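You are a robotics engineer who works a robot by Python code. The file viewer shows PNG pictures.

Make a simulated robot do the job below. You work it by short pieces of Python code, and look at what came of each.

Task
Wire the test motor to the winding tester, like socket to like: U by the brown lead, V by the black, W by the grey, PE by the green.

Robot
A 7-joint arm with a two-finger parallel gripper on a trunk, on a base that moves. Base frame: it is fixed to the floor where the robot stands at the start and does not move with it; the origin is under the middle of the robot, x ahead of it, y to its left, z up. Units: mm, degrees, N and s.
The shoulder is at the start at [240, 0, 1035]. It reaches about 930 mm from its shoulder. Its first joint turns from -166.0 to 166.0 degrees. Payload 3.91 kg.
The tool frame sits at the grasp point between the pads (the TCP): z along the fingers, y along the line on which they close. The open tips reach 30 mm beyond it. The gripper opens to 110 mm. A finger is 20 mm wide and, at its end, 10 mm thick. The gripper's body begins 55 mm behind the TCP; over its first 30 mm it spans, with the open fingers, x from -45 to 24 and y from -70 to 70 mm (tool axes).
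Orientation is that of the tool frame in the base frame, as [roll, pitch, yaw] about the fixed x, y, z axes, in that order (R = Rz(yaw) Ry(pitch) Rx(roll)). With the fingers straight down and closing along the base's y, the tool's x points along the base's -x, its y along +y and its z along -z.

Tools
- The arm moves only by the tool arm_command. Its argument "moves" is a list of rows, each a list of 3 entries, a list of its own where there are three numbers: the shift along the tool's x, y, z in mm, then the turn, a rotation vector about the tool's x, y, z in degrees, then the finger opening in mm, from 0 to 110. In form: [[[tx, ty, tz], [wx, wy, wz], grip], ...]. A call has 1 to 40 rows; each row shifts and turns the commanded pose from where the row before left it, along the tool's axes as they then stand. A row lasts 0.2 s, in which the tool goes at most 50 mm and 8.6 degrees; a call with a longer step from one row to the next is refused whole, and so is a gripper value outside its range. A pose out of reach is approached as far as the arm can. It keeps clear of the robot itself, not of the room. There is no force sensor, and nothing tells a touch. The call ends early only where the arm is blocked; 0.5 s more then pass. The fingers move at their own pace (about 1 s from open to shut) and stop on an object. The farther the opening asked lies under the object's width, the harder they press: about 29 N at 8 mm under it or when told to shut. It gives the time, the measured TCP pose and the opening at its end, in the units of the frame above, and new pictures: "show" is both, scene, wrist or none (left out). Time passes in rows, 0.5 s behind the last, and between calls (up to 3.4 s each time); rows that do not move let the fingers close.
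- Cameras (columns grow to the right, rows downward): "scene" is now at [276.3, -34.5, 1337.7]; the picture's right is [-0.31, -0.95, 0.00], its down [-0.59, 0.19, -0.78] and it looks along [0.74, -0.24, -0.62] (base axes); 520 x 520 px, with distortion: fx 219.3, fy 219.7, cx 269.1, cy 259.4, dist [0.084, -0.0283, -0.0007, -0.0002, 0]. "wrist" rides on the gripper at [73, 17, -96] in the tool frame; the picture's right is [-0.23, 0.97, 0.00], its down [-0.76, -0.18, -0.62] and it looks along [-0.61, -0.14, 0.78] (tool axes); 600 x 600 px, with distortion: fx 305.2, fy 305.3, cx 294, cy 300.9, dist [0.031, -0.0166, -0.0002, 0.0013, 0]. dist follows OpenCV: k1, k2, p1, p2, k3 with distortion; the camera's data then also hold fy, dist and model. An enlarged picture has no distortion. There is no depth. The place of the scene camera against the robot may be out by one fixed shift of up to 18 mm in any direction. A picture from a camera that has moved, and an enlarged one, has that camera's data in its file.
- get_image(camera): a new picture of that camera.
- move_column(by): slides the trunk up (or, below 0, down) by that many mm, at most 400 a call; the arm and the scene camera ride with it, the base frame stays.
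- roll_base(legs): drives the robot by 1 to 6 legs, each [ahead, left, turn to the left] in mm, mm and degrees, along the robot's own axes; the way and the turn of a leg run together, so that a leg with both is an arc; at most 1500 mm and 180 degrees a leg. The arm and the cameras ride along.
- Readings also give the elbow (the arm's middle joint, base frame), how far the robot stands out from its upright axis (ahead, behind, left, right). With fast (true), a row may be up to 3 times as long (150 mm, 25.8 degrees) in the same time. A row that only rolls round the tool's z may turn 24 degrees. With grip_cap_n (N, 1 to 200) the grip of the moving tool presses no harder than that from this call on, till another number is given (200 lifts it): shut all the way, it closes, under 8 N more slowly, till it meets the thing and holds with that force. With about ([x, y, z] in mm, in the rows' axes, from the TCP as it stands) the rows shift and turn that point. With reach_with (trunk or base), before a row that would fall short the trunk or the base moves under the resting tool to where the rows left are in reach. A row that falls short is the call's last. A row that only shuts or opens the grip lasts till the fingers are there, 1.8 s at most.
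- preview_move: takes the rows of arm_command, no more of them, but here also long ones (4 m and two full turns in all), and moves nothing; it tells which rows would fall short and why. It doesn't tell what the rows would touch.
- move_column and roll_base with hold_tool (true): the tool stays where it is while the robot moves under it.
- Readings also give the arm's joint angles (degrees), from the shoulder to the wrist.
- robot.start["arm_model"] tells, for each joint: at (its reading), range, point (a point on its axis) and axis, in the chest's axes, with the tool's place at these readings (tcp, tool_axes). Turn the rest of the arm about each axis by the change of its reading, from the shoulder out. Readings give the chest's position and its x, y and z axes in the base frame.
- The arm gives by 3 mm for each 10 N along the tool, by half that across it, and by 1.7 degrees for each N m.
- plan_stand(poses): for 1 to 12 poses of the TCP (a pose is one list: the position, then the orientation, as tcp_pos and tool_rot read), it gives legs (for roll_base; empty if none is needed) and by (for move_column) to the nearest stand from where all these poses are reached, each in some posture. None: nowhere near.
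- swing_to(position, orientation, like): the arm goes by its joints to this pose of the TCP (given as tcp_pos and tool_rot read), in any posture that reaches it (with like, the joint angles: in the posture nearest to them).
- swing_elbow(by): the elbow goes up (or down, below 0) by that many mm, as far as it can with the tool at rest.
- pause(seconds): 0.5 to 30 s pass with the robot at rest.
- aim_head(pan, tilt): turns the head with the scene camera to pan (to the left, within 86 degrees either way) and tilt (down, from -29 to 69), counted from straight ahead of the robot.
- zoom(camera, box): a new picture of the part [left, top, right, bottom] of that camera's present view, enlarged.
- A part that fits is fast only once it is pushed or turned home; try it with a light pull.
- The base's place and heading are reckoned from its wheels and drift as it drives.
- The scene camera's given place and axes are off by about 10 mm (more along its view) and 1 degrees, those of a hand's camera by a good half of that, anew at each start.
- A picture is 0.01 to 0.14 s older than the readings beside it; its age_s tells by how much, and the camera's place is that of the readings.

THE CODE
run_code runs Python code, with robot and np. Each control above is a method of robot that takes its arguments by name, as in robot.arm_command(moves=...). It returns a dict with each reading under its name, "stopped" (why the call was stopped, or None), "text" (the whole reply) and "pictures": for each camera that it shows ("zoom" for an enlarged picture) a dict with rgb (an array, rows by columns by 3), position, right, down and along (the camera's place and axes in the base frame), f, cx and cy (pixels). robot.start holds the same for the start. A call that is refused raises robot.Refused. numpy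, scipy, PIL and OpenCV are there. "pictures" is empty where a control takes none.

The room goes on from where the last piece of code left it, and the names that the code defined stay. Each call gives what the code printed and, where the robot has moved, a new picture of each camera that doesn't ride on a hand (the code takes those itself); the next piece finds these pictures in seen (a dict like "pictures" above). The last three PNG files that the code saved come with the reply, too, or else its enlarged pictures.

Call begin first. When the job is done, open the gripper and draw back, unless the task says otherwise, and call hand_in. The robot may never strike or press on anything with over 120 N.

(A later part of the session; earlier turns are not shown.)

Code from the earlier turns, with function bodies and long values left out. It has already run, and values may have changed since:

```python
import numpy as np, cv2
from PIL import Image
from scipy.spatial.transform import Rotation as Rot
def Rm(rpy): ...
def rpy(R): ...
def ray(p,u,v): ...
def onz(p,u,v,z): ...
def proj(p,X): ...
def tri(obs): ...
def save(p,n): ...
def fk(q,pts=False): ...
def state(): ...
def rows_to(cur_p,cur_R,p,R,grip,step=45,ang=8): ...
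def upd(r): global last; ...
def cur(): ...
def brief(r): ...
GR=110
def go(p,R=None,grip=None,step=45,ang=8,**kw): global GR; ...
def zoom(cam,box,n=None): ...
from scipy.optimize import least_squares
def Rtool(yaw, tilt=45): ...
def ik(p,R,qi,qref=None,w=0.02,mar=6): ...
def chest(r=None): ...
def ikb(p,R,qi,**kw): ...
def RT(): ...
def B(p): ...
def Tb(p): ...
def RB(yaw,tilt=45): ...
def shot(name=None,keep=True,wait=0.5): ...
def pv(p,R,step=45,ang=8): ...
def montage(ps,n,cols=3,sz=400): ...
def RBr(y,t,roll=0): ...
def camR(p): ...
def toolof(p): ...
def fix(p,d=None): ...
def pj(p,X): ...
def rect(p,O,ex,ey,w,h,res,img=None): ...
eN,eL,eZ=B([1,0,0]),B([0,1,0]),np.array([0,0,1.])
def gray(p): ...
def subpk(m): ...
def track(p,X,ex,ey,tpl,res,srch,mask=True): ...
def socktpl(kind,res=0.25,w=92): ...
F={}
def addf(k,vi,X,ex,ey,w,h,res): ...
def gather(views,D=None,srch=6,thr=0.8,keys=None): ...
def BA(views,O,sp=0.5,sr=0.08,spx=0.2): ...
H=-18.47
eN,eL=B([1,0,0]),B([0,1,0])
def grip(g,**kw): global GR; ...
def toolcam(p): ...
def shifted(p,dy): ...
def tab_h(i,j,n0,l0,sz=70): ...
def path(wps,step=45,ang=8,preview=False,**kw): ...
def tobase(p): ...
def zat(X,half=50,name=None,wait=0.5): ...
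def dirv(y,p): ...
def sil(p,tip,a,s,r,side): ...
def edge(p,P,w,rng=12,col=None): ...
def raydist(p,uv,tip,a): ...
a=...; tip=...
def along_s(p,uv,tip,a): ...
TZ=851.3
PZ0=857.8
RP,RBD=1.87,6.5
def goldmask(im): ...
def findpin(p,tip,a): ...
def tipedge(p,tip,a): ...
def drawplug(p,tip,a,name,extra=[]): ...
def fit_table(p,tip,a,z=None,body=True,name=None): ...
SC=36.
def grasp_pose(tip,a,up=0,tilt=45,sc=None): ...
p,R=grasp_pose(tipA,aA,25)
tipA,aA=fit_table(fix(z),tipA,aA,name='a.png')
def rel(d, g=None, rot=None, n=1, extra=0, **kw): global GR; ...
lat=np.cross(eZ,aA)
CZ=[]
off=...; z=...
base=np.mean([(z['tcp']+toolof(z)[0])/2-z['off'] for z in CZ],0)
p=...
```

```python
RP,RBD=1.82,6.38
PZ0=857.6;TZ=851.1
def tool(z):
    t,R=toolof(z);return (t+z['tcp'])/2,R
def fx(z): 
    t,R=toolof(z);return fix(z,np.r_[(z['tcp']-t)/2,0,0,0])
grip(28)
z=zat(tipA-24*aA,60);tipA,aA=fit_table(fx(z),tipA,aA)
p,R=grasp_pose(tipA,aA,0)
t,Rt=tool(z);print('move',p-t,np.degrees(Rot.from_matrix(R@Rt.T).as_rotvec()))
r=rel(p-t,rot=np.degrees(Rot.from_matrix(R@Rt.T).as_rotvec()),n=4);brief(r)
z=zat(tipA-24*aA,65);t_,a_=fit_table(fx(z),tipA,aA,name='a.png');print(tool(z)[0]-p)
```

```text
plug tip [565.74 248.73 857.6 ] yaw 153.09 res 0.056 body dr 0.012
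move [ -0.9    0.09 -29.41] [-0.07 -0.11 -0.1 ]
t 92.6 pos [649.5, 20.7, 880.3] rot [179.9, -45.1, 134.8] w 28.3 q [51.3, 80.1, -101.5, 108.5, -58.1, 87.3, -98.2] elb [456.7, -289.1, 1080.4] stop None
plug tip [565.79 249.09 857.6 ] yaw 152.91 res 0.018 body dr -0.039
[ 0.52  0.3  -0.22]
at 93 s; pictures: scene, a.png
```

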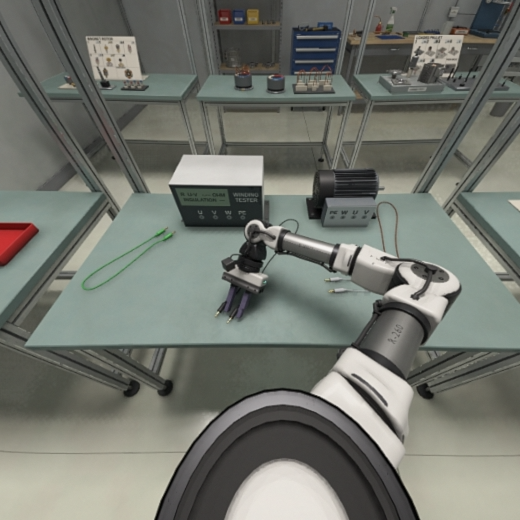

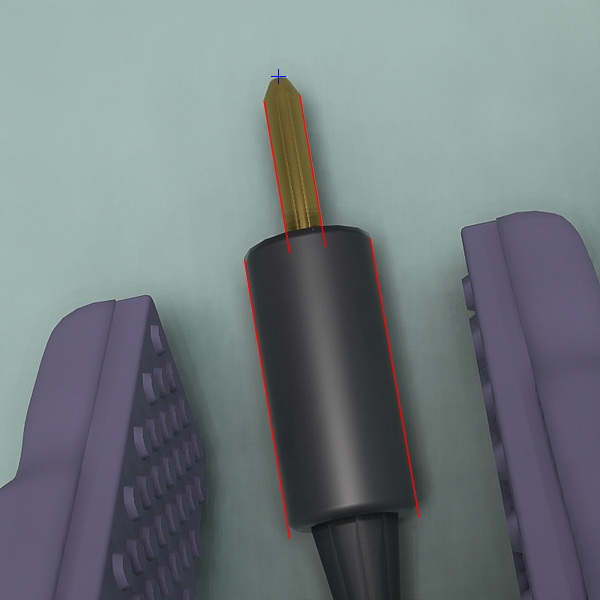

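```python
HB=[235,160,365,290]
def hand(name=None,box=None,wait=0.5):
    p=shot(keep=False,wait=wait);z=zoom('wrist',box or HB,name);z['full']=p;z['tcp']=p['tcp'];z['R']=p['R'];return z
h0=hand()
r=grip(0);brief(r)
h1=hand();t1,a1=fit_table(fx(h1),tipA,aA,body=False)
tt,Rt=tool(h1);print('tip in tool',Rt.T@(t1-tt),Rt.T@a1)
r=rel([0,0,25],n=3);brief(r)
h2=hand()
montage([h0,h1,h2],'a.png',3,600)
```

```text
t 94.3 pos [649.5, 20.7, 880.0] rot [179.9, -45.1, 134.8] w 11.8 q [51.3, 80.1, -101.6, 108.6, -58.1, 87.3, -98.2] elb [456.7, -289.1, 1080.4] stop None
plug tip [565.89 249.49 857.6 ] yaw 152.98 res 0.012 body dr 0
tip in tool [19.91  0.54 51.35] [0.71 0.   0.71]
t 95.8 pos [650.9, 20.5, 904.3] rot [179.9, -45.1, 134.8] w 11.8 q [51.6, 81.8, -99.1, 109.8, -55.9, 88.4, -96.6] elb [457.3, -289.8, 1091.5] stop None
at 96 s; pictures: scene, a.png
```

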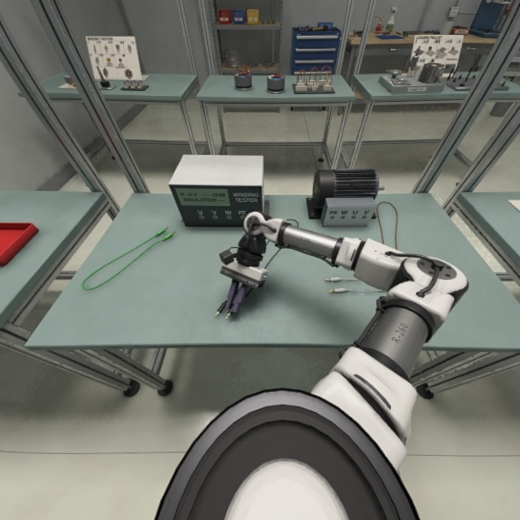

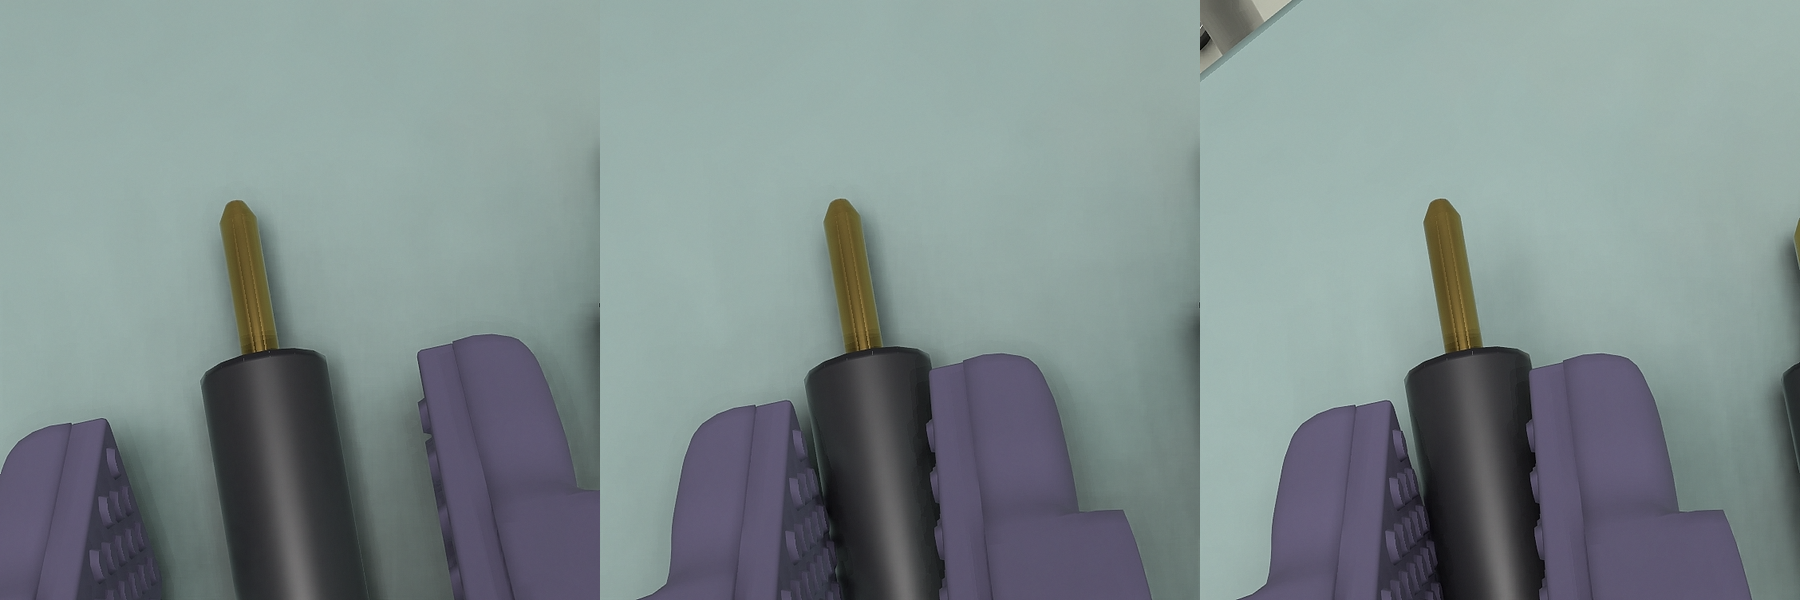

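```python
PT_=Rt.T@(t1-tt);PA_=Rt.T@a1
HTIP=tipedge(toolcam(h2),PT_,PA_);print(HTIP,pj(toolcam(h2),PT_))
def sock_pose(k,gap):
    R0=RB(0,45);a=R0@PA_
    Rc=Rot.from_rotvec(np.cross(a,eN)).as_matrix();R=Rc@R0
    return F[k][0]-gap*eN-R@PT_,R
p,R=sock_pose('mV',30)
wp=[(B([630,220,950]),RB(150)),(B([740,160,950]),RB(85)),(B([835,50,950]),RB(20)),(B([850,-100,950]),RB(0)),(p+[0,0,15],R),(p,R)]
print(path(wp,preview=True))
path(wp,step=25,ang=6)
h=hand('a.png');save(h['full'],'w.png')
```

```text
[238.1  199.11] [237.88 197.78]
every row is in reach
t 104.3 pos [758.5, -473.2, 924.9] rot [179.6, -45.1, -18.3] w 11.8 q [78.7, 98.8, -110.6, 89.5, -93.7, 25.4, 17.4] elb [295.2, -326.5, 1189.4] stop None
at 105 s; pictures: scene, a.png, w.png
```

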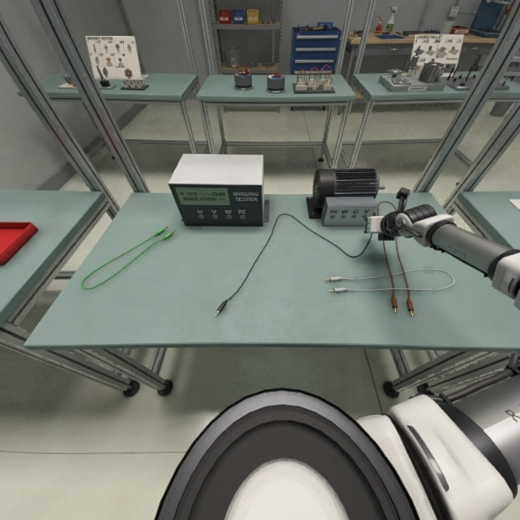

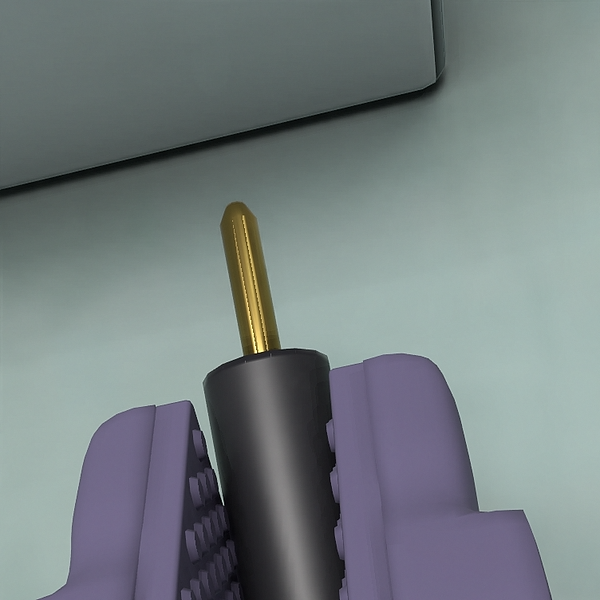

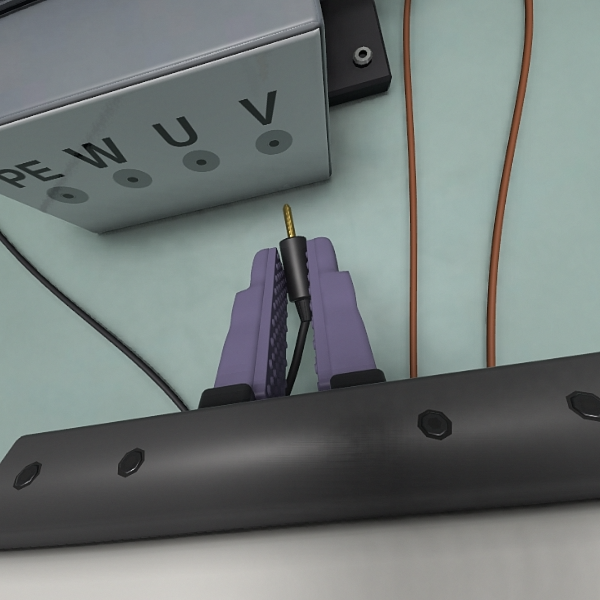

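```python
GM=np.ones((600,600),np.uint8)
cv2.fillPoly(GM,[np.array([[0,435],[200,385],[235,285],[255,245],[280,235],[330,232],[355,275],[385,365],[600,345],[600,600],[0,600]])],0)
D0=np.zeros(6)
def loc(p,srch=4,sp=1.0,sr=0.06,verbose=True,d0=None):
    gray(p);d=(D0 if d0 is None else d0).copy();dp=d.copy()
    for it in range(2):
        q=fix(p,d);O=[]
        for k,(X,ex,ey,t,res) in F.items():
            o=track(q,X,ex,ey,t,res,srch if it==0 else 2)
            if o and o[1]>0.85: O.append((k,X,o[0]))
        X=np.array([o[1] for o in O]);U=np.array([o[2] for o in O])
        def res(x): return np.r_[((pj(fix(p,x),X)-U)/0.1).ravel(),(x-dp)/np.array([sp]*3+[sr]*3)]
        s=least_squares(res,d,loss='soft_l1',f_scale=2);d=s.x
    sd=np.sqrt(np.diag(np.linalg.inv(s.jac.T@s.jac)))
    if verbose: print(' loc n',len(O),'rms',round(np.sqrt(np.mean(s.fun[:-6]**2))*.1,3),'d',d,'sd',sd[:3])
    t,R=toolof(p)
    return t+d[:3],Rot.from_rotvec(np.radians(d[3:])).as_matrix()@R,d
def pin_edges(z,T,a):
    q=toolcam(z)
    for rg in(8,4):
        E=[]
        for s in np.linspace(4,15,9):
            for side in(-1,1):
                P,w=sil(q,T,a,s,RP,side);o=edge(q,P,w,rg,'gold')
                if o: E.append(o[0])
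        tu=tipedge(q,T,a)
        def mk(x):
            aa=Rot.from_rotvec(np.radians(x[2])*np.cross(a,[0,1,0])).as_matrix()@a
            return T+x[0]*a+np.array([0,x[1],0]),aa
        def res(x):
            TT,aa=mk(x);return np.r_[[raydist(q,uv,TT,aa)-RP for uv in E],along_s(q,tu,TT,aa)-0.15]
        s=least_squares(res,np.zeros(3),loss='soft_l1',f_scale=0.1);T,a=mk(s.x)
    return T,a
def report(k,name='a.png',pin=True):
    h=hand();t,R,d=loc(h['full'])
    T,a=pin_edges(h,PT_,PA_) if pin else (PT_,PA_)
    e=Tb(t+R@T-F[k][0]);aa=Tb(R@a)
    print(' pin moved in hand (along,side)',round((T-PT_)@PA_,2),round((T-PT_)[1],2),' tip-socket (n,l,z)',e,'yaw,pitch',np.degrees([aa[1],aa[2]]))
    q=fix(h,d);drawplug(q,t+R@T,R@a,name,[F[k][0]]);return e,aa,h,t,R
e,aa,h,t,R=report('mV')
rel(B([-e[0]-6,-e[1],-e[2]]),n=3)
e,aa,h,t,R=report('mV','b.png')
```

```text
loc n 7 rms 0.049 d [-1.68 -1.21  0.14 -0.03  0.01 -0.02] sd [0.08 0.07 0.12]
 pin moved in hand (along,side) -0.2 -0.43  tip-socket (n,l,z) [-33.45  -1.03   2.93] yaw,pitch [0.43 0.14]
 loc n 7 rms 0.085 d [-0.13  0.4  -0.18 -0.05  0.01  0.06] sd [0.06 0.05 0.11]
 pin moved in hand (along,side) -0.21 -0.4  tip-socket (n,l,z) [-6.    0.36  0.37] yaw,pitch [0.32 0.1 ]
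at 107 s; pictures: scene, a.png, b.png
```

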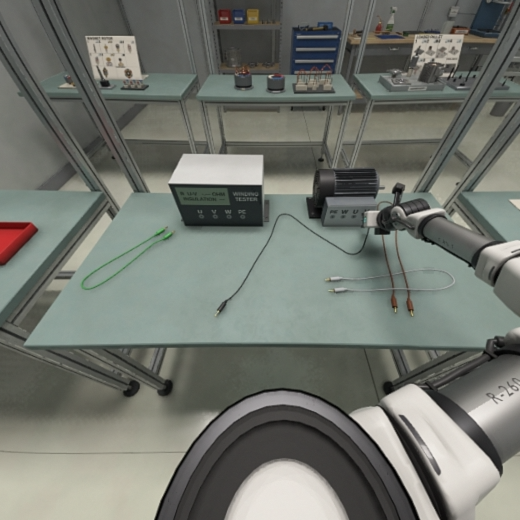

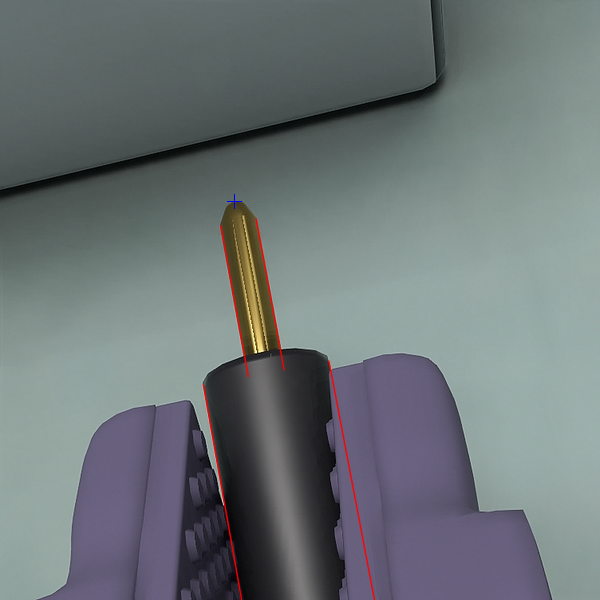

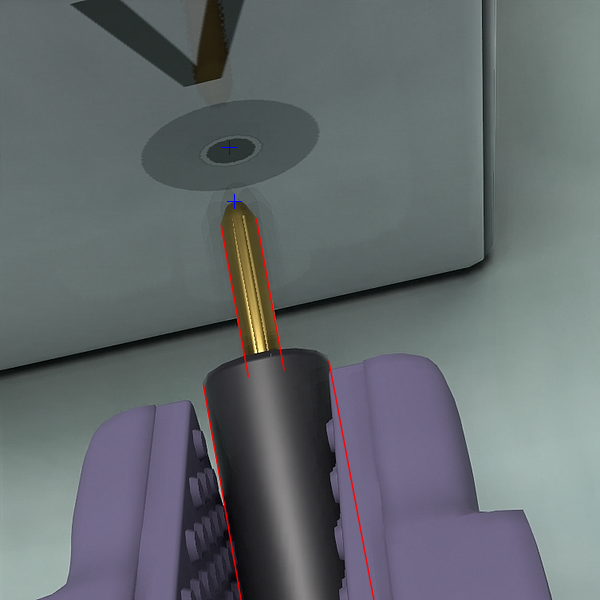

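```python
rel(B([-e[0]-1,-e[1],-e[2]]),n=2)
e,aa,h,t,R=report('mV','a.png');save(h,'a.png')
rel(B([2.5,-e[1],-e[2]]),n=2)
h=hand('b.png');t,R,d=loc(h['full']);print(Tb(t+R@PT_-F['mV'][0]))
```

```text
loc n 7 rms 0.086 d [ 0.13 -0.3  -0.9  -0.03 -0.01  0.01] sd [0.06 0.04 0.11]
 pin moved in hand (along,side) -0.29 -0.39  tip-socket (n,l,z) [-1.    0.12  0.21] yaw,pitch [0.36 0.06]
 loc n 7 rms 0.087 d [ 0.71 -0.1  -0.63  0.02 -0.04  0.1 ] sd [0.06 0.04 0.11]
[ 1.44 -0.69  0.4 ]
at 109 s; pictures: scene, a.png, b.png
```

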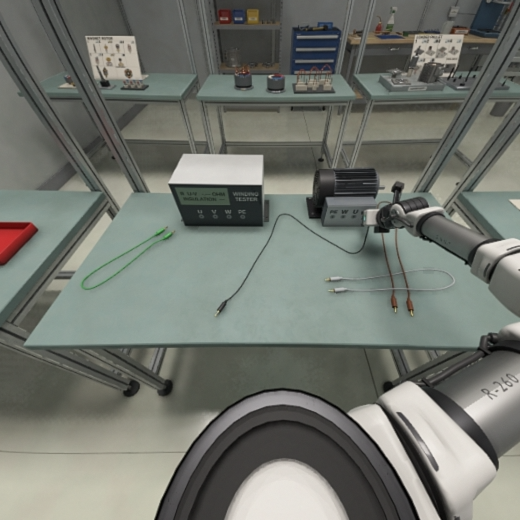

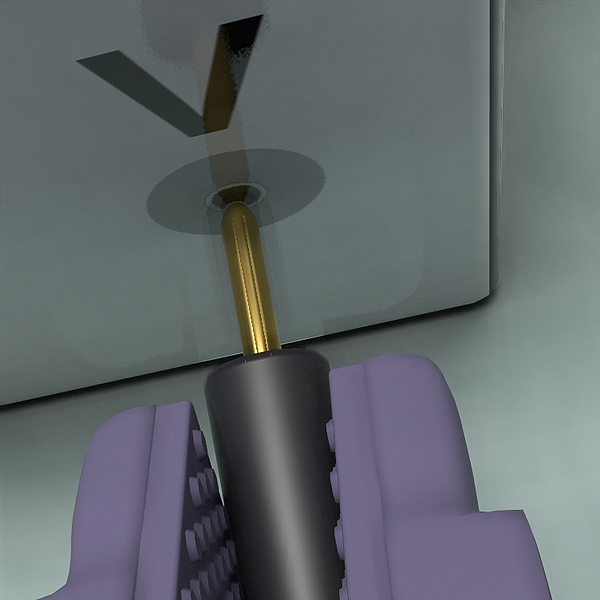

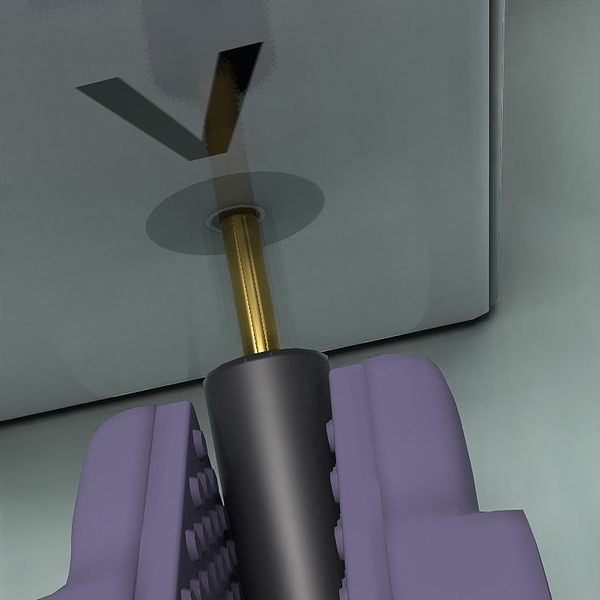

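```python
PT_,PA_=PT_-0.25*PA_+np.array([0,-0.4,0]),PA_
def depth(k,hs=None):
    h=hand();t,R,d=loc(h['full'],verbose=False);e=Tb(t+R@PT_-F[k][0])
    if hs is not None: hs.append(h)
    return e
hs=[];cmd=1.2
for st in (4,4,4):
    r=rel(B([st,0.1,-0.1]),n=2);cmd+=st;print(cmd,depth('mV',hs),r['stopped'],r['gripper_width'])
montage(hs,'a.png',3,600)
```

```text
5.2 [ 5.38 -0.1   1.  ] None 11.8
9.2 [ 8.7  -0.07  1.01] None 11.8
13.2 [11.91 -0.08  1.02] None 11.8
at 113 s; pictures: scene, a.png
```

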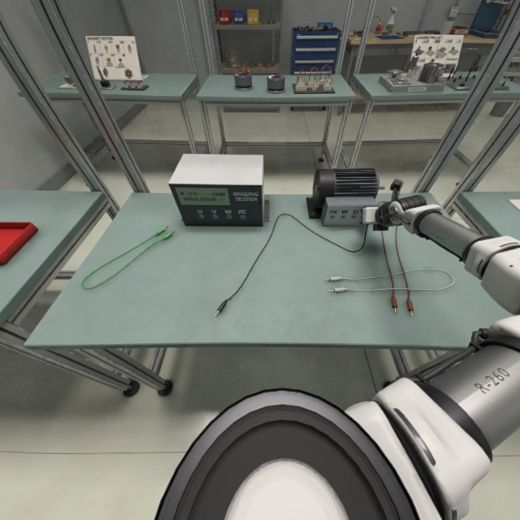

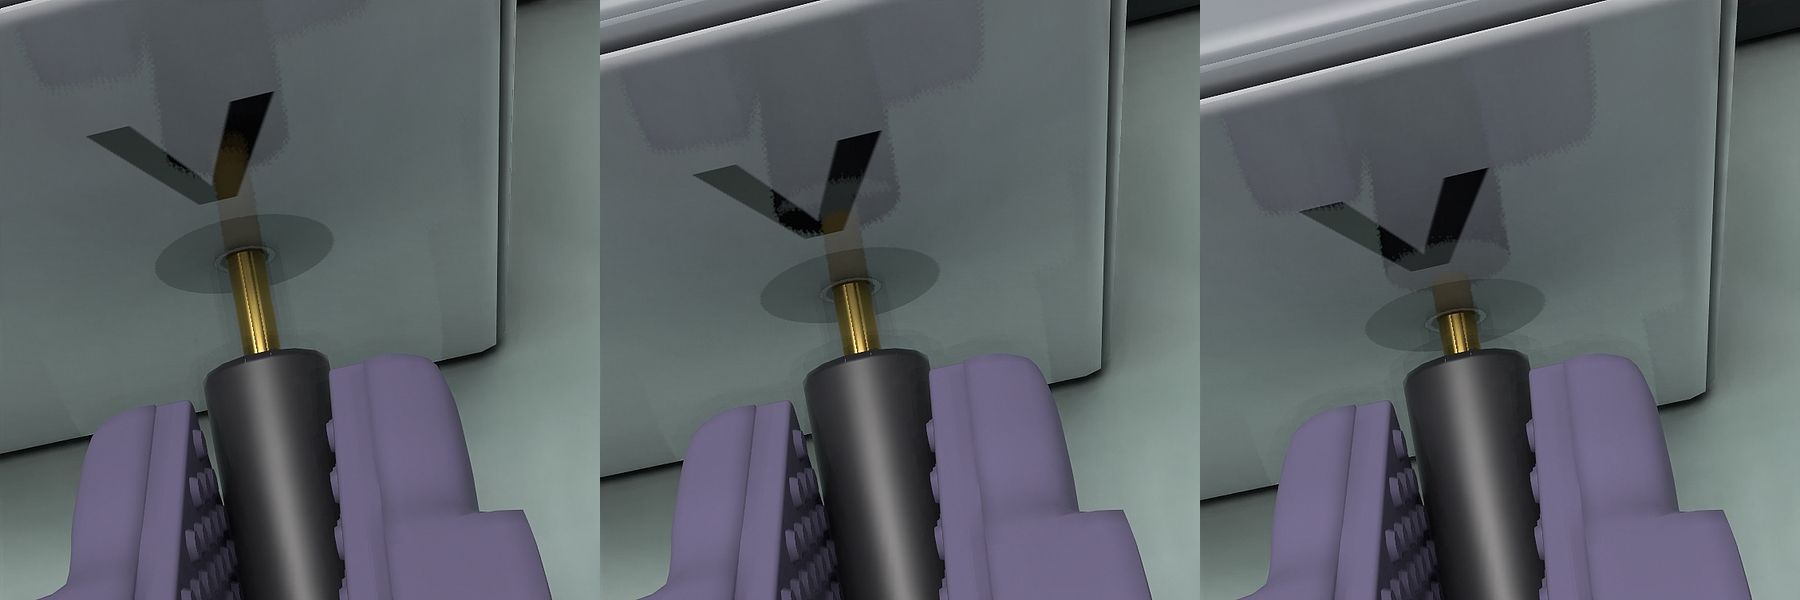

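```python
hs=[]
for st in (4,2.5,2):
    r=rel(B([st,0,-0.1]),n=2);cmd+=st;print(cmd,depth('mV',hs),r['stopped'],r['gripper_width'])
montage(hs,'a.png',3,600)
```

```text
17.2 [13.67 -0.05  0.87] None 11.8
19.7 [17.15 -0.02  0.81] None 11.8
21.7 [17.83  0.02  0.71] None 11.8
at 117 s; pictures: scene, a.png
```

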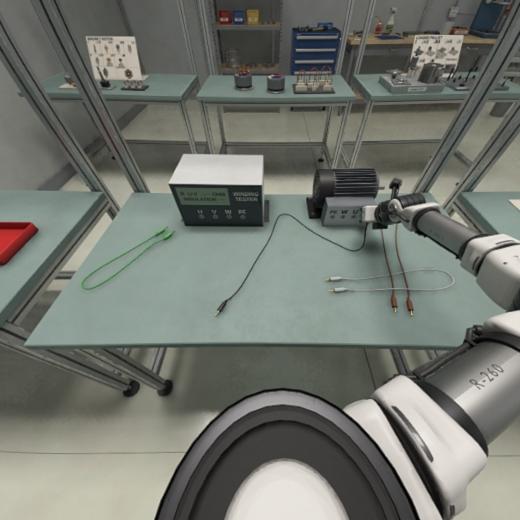

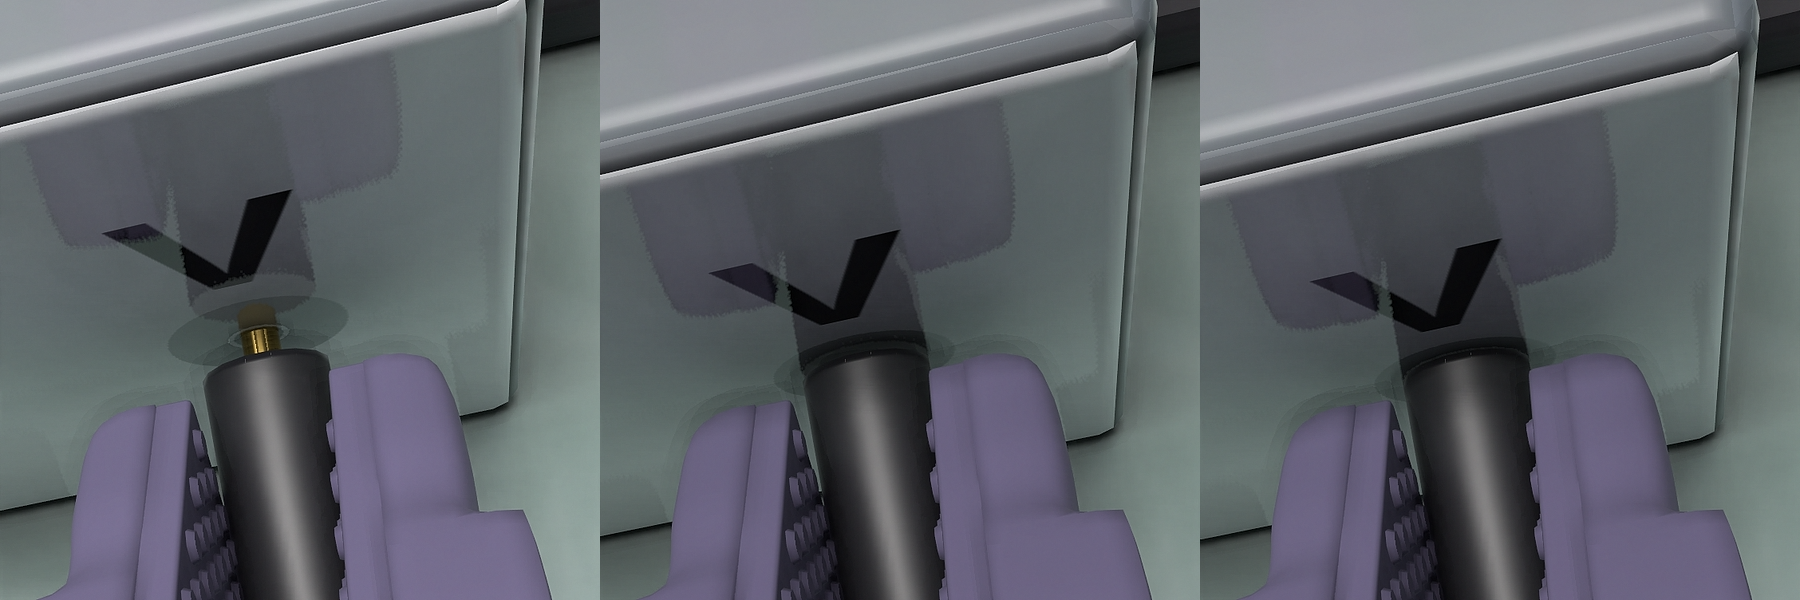

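```python
hs=[]
r=rel(B([1.5,0,0]),n=2);cmd+=1.5;e=depth('mV',hs);print(cmd,e)
st=e[0]-cmd;r=rel(B([st,0,0]),n=2);cmd+=st;print(cmd,depth('mV',hs))
st=-1.2;r=rel(B([st,0,0]),n=2);cmd+=st;print(cmd,depth('mV',hs))
montage(hs,'a.png',3,600)
```

```text
23.2 [17.82 -0.    0.71]
17.81602130166825 [17.83  0.02  0.75]
16.61602130166825 [17.81  0.04  0.77]
at 120 s; pictures: scene, a.png
```

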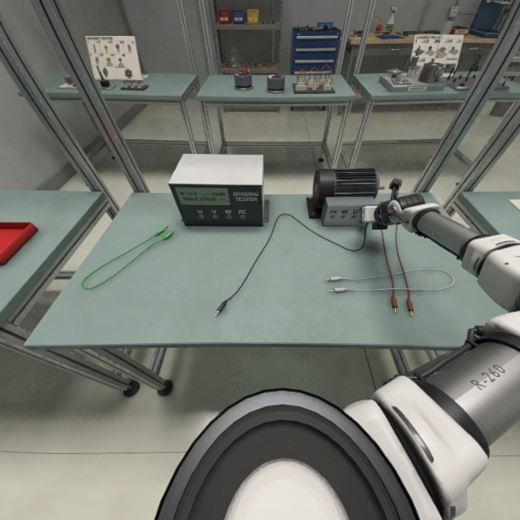

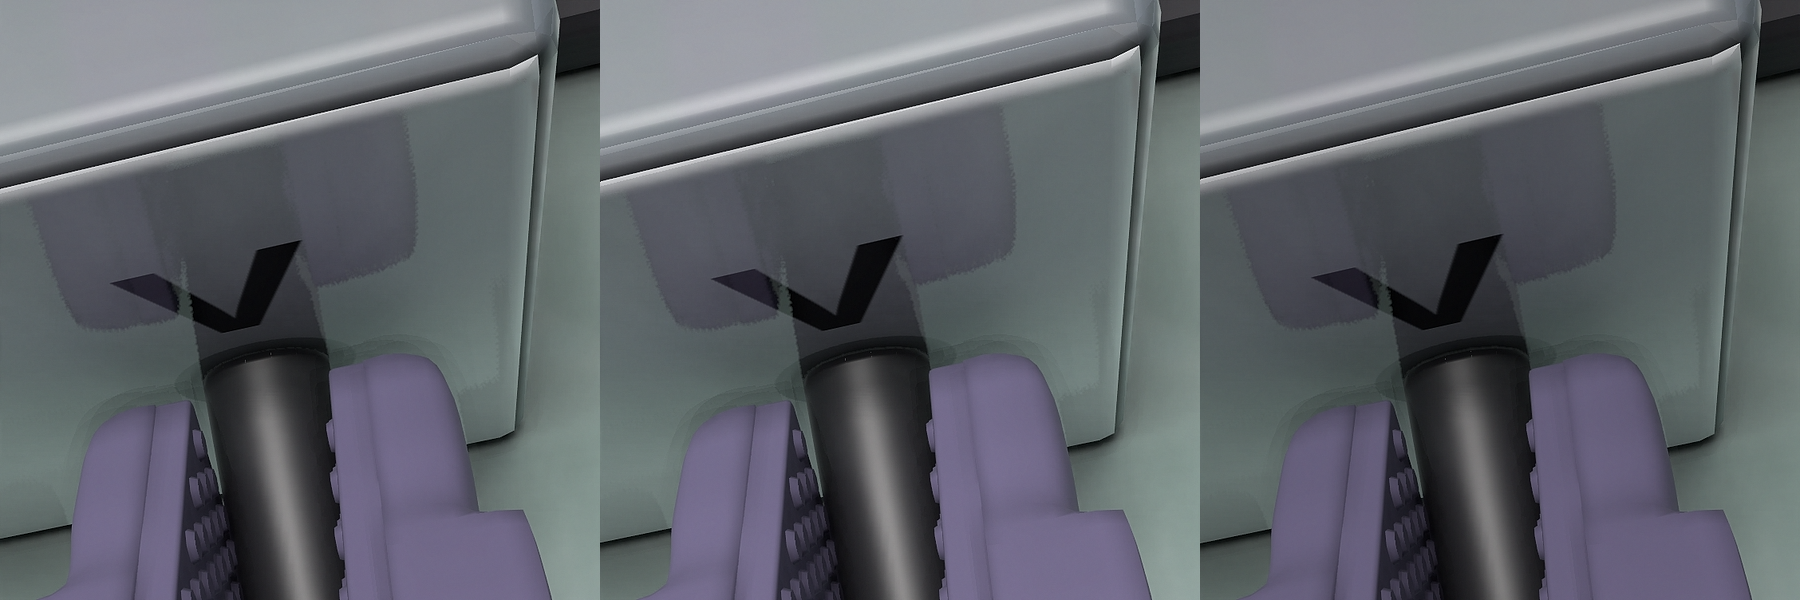

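```python
rel(B([1.2,0,0]));grip(26);h1=hand()
rel(B([-15,0,35]),n=3);h2=hand(box=[200,130,400,330])
r=rel(B([-40,0,50]),n=3);brief(r)
montage([h1,h2,shot(keep=False)],'a.png',3,600)
```

```text
t 123.9 pos [756.7, -470.4, 1006.8] rot [179.6, -45.4, -18.5] w 25.9 q [81.3, 104.1, -104.3, 91.8, -86.6, 30.9, 14.2] elb [278.9, -321.2, 1231.5] stop None
at 124 s; pictures: scene, a.png
```

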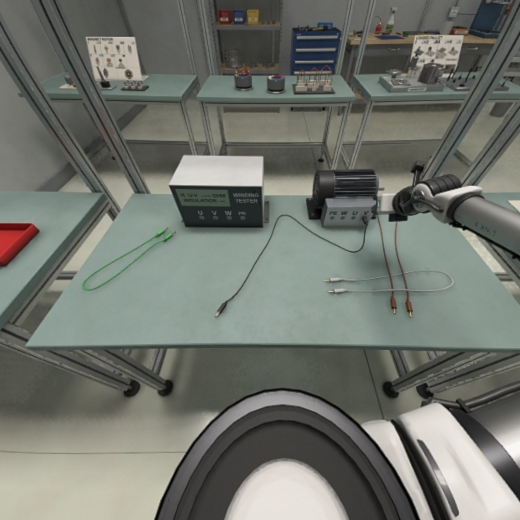

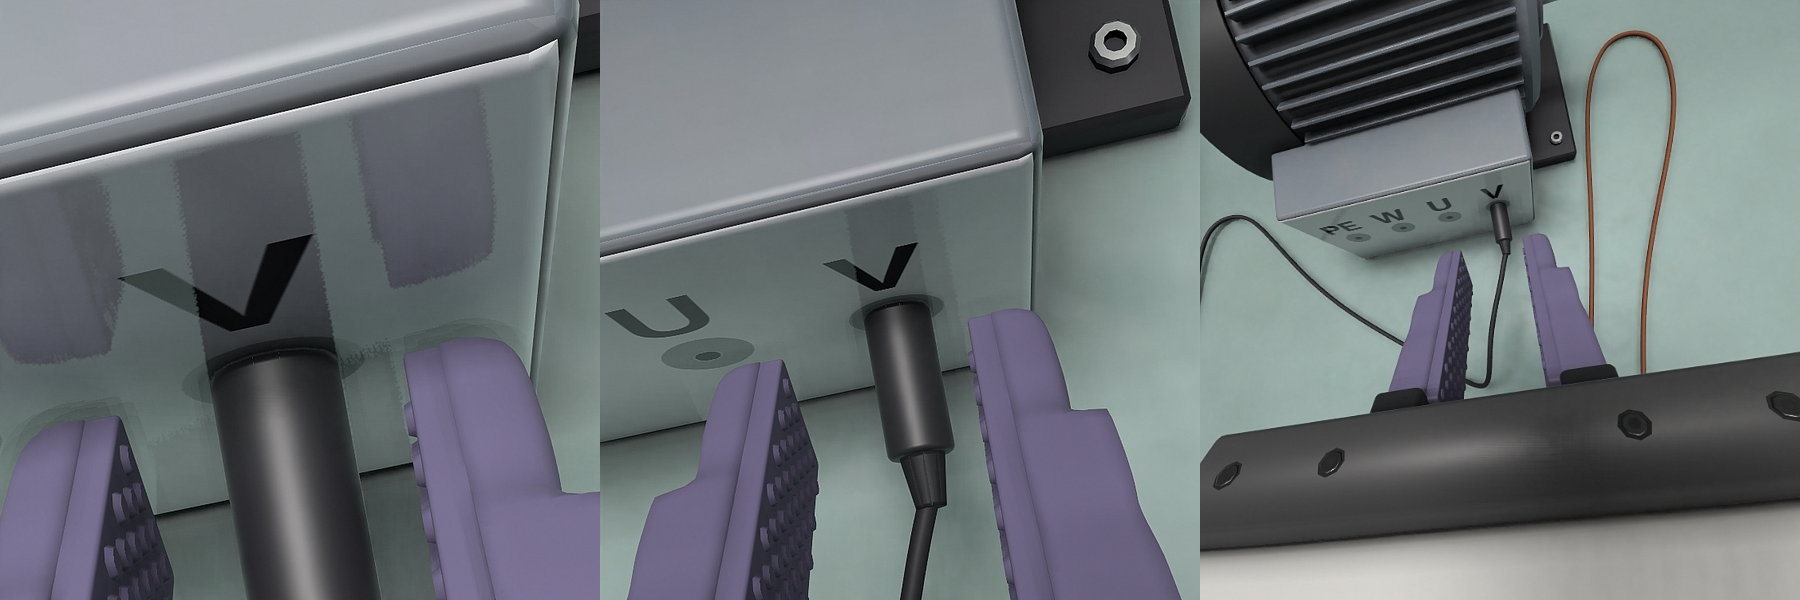

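```python
PZ0=857.1;TZ=850.8
def hover(tip,a,up=25,name='a.png'):
    p,R=grasp_pose(tip,a,up);go(p,R,step=30)
    z=zat(tip-24*a,65);return fit_table(fx(z),tip,a,name=name)
def descend(tip,a,name='b.png'):
    z=zat(tip-24*a,65);tip,a=fit_table(fx(z),tip,a)
    p,R=grasp_pose(tip,a,0.2);t,Rt=tool(z);w=np.degrees(Rot.from_matrix(R@Rt.T).as_rotvec());print('move',p-t,w)
    r=rel(p-t,rot=w,n=4);brief(r)
    z=zat(tip-24*a,65);tip,a=fit_table(fx(z),tip,a,name=name);print('off',Tb(tool(z)[0]-grasp_pose(tip,a,0)[0]))
    return tip,a
def take(tip,a,name='c.png'):
    global PT_,PA_
    h0=hand();r=grip(0);brief(r)
    h1=hand();t1,a1=fit_table(fx(h1),tip,a,body=False)
    tt,Rt=tool(h1);PT_,PA_=Rt.T@(t1-tt),Rt.T@a1;print('tip in tool',PT_,PA_)
    r=rel([0,0,25],n=3);h2=hand();T,a_=pin_edges(h2,PT_,PA_);print('after lift',T-PT_,a_)
    montage([h0,h1,h2],name,3,600)
grip(28)
tipB=B([584.7,284.8,PZ0]);aB=B(dirv(155,0))
p,R=grasp_pose(tipB,aB,50)
wp=[(B([820,-50,1010]),RB(10)),(B([740,130,1000]),RB(60)),(B([680,240,970]),RB(120)),(p,R)]
print(path(wp,preview=True));path(wp)
z=zat(tipB-24*aB,65);tipB,aB=fit_table(fx(z),tipB,aB,name='a.png')
```

```text
every row is in reach
t 130.6 pos [679.6, 48.8, 932.5] rot [179.7, -45.0, 136.9] w 27.6 q [44.8, 82.8, -94.1, 105.8, -53.2, 91.0, -94.1] elb [498.2, -273.2, 1094.9] stop None
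plug tip [583.33 284.5  857.1 ] yaw 152.81 res 0.046 body dr -0.093
at 131 s; pictures: scene, a.png
```

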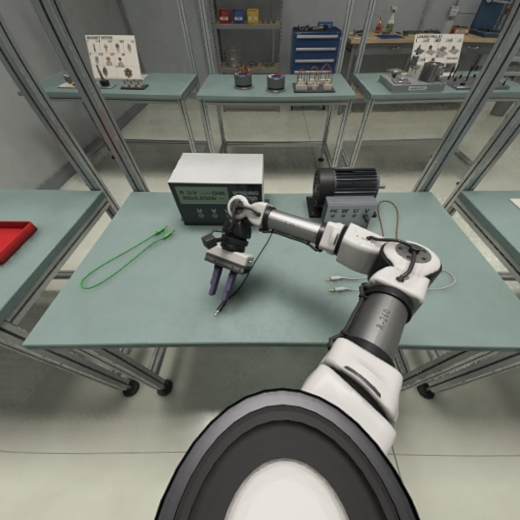

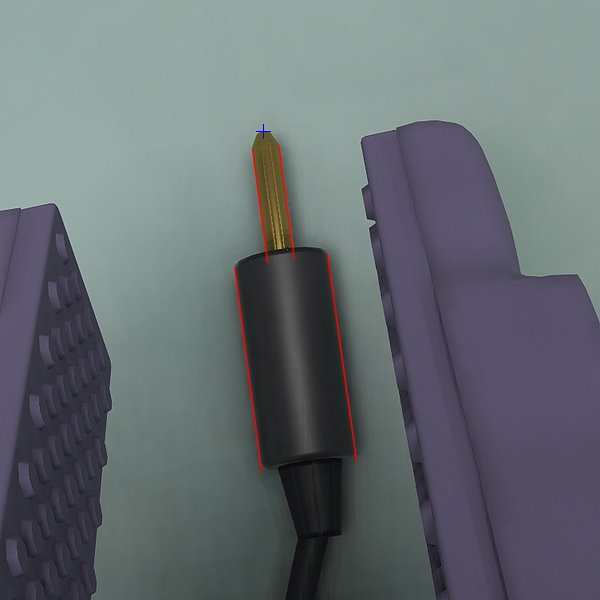

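```python
tipB,aB=hover(tipB,aB,20)
tipB,aB=descend(tipB,aB)
take(tipB,aB)
```

```text
t 131.9 pos [679.0, 49.1, 900.3] rot [179.8, -45.0, 134.8] w 27.6 q [45.5, 80.2, -97.0, 105.3, -56.2, 88.5, -94.5] elb [491.7, -273.0, 1075.3] stop None
plug tip [582.97 284.79 857.1 ] yaw 152.97 res 0.057 body dr 0.058
plug tip [582.94 284.74 857.1 ] yaw 152.95 res 0.057 body dr 0.057
move [ -0.99   0.69 -20.68] [-0.16  0.01 -0.13]
t 134.0 pos [676.9, 49.8, 878.7] rot [-179.7, -45.0, 134.2] w 27.6 q [45.4, 78.8, -98.9, 104.6, -58.2, 87.4, -95.1] elb [494.0, -269.4, 1066.6] stop None
plug tip [583.47 284.7  857.1 ] yaw 153.02 res 0.035 body dr 0.009
off [-0.58  0.62 -0.42]
t 135.8 pos [676.8, 49.8, 878.9] rot [-179.8, -44.9, 134.3] w 11.5 q [45.4, 78.8, -98.9, 104.7, -58.2, 87.4, -95.1] elb [494.0, -269.4, 1066.6] stop None
plug tip [583.37 284.99 857.1 ] yaw 153.03 res 0.009 body dr 0
tip in tool [19.54  0.18 50.55] [ 0.71 -0.    0.71]
after lift [0.   0.01 0.  ] [ 0.71 -0.    0.71]
at 138 s; pictures: scene, a.png, b.png, c.png
```

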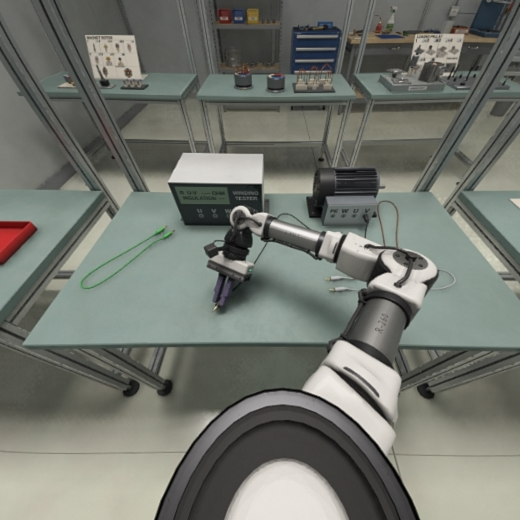

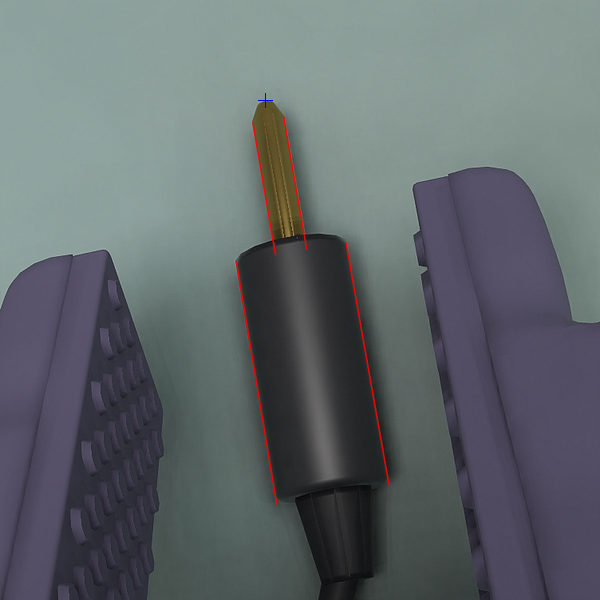

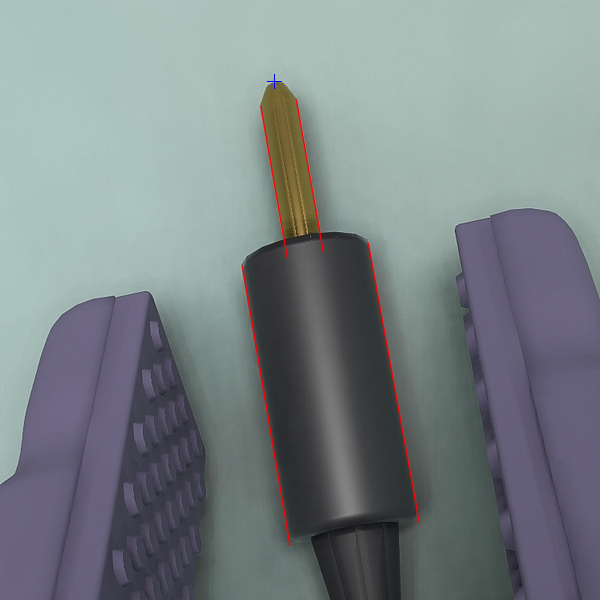

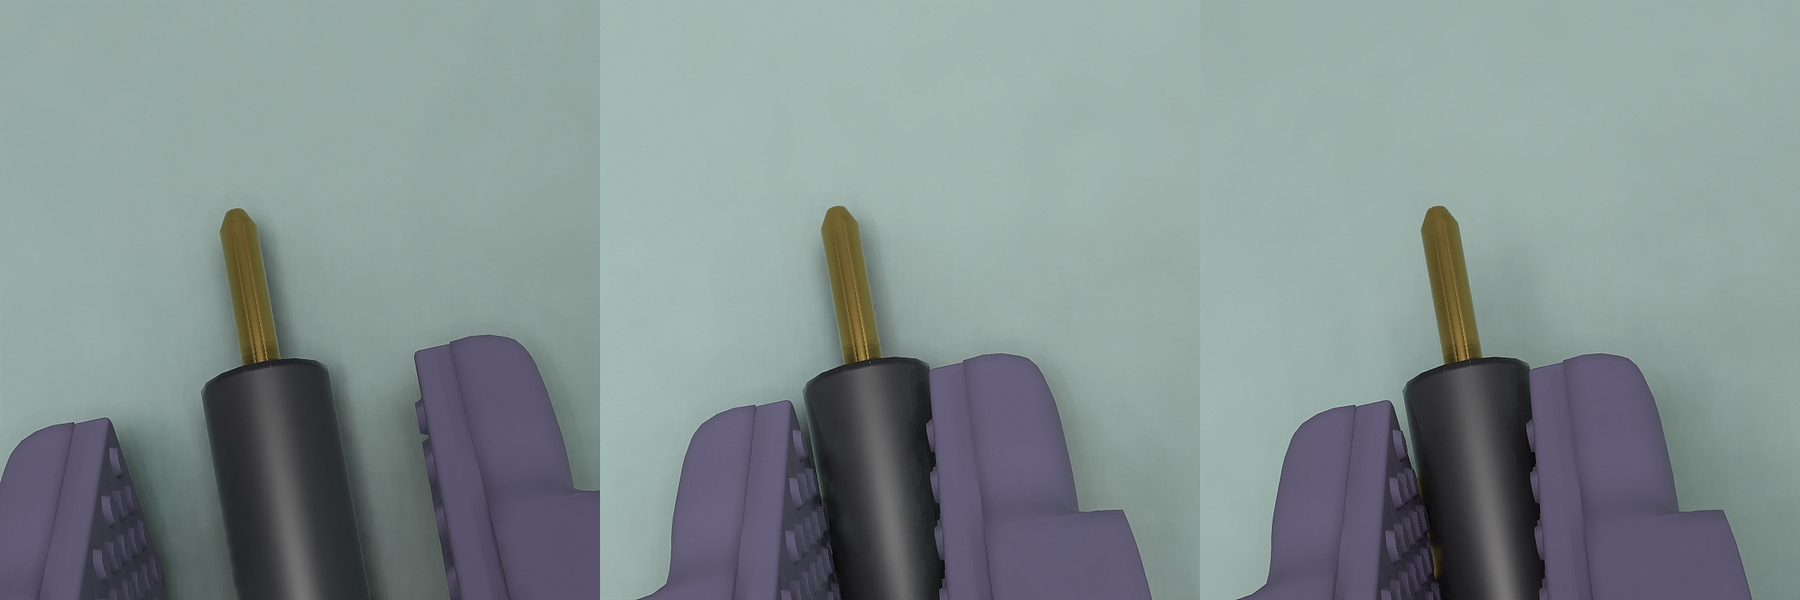

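```python
def approach(k,wps):
    p,R=sock_pose(k,30)
    wp=wps+[(p+B([-10,0,20]),R),(p,R)]
    t=path(wp,preview=True);print(t)
    if 'every row' not in t: return False
    r=path(wp,step=25,ang=6)
    return not r['stopped'] and 'out of reach' not in r['text']
def align(k,gap=6,name='a.png'):
    e,aa,h,t,R=report(k,name)
    rel(B([-e[0]-gap,-e[1],-e[2]]),n=3)
    e,aa,h,t,R=report(k,name);save(h['full'],'w.png');return e
if approach('tV',[(B([640,260,950]),RB(150)),(B([730,290,950]),RB(80)),(B([820,325,950]),RB(15))]):
    e=align('tV')
```

```text
every row is in reach
t 144.1 pos [934.1, 40.0, 923.5] rot [-179.9, -44.6, -18.8] w 11.5 q [26.7, 88.3, -100.4, 103.3, -139.5, 74.1, 88.0] elb [582.7, -199.4, 1134.1] stop None
 loc n 7 rms 0.045 d [ 0.09 -0.37 -0.77  0.04  0.01  0.05] sd [0.05 0.05 0.08]
 pin moved in hand (along,side) -0.26 -0.36  tip-socket (n,l,z) [-31.41   0.58   0.31] yaw,pitch [ 0.93 -0.14]
 loc n 9 rms 0.059 d [-1.07 -0.45 -0.45  0.02  0.08  0.  ] sd [0.03 0.02 0.03]
 pin moved in hand (along,side) -0.27 -0.33  tip-socket (n,l,z) [-5.56 -0.4   0.89] yaw,pitch [ 0.83 -0.2 ]
at 146 s; pictures: scene, a.png, w.png
```

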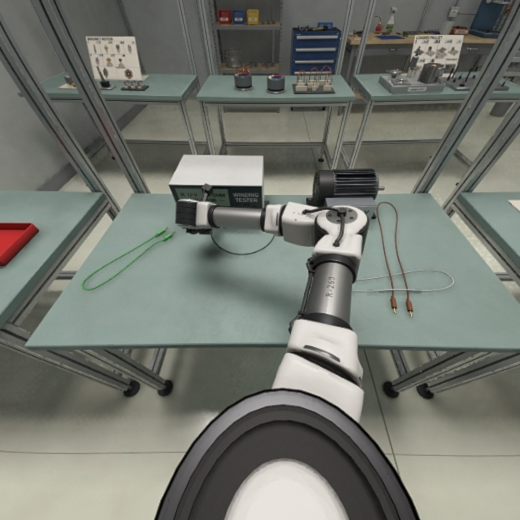

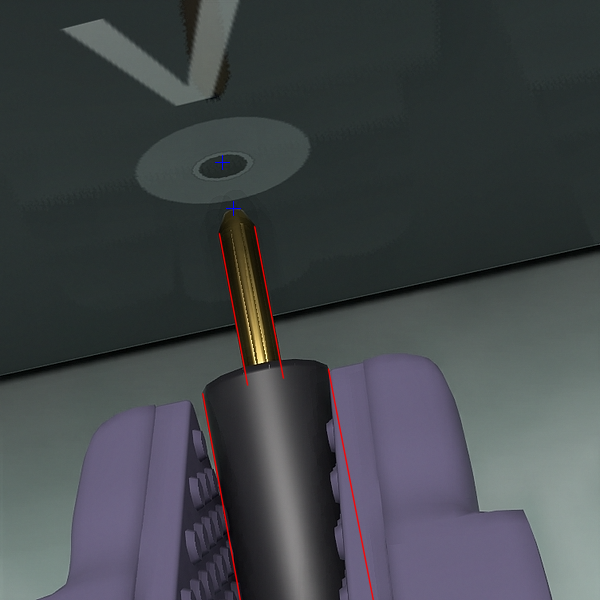

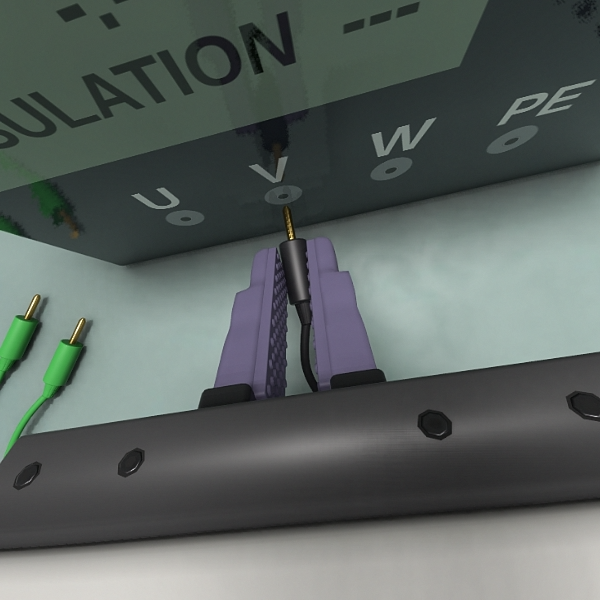

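```python
def enter(k,e,dz=0.0):
    global PT_,PA_,cmd
    h=hand();T,a=pin_edges(h,PT_,PA_)
    if np.linalg.norm(T-PT_)<1.5: PT_,PA_=T,a
    e=depth(k)
    rel(B([-e[0]-1.5,-e[1],dz-e[2]]),n=2);hs=[];e=depth(k,hs);print('mouth',e)
    rel(B([-e[0]+1.5,-e[1]*.7,(dz-e[2])*.7]),n=2);cmd=1.5;e=depth(k,hs);print(cmd,e)
    if e[0]>0.6:
        rel(B([3.5,0,0]),n=2);cmd=5;e=depth(k,hs);print(cmd,e)
    montage(hs,'a.png',3,600);return e
e=enter('tV',e)
```

```text
mouth [-1.76  0.3  -0.21]
1.5 [ 1.84  0.16 -0.31]
5 [ 5.45  0.22 -1.18]
at 151 s; pictures: scene, a.png
```

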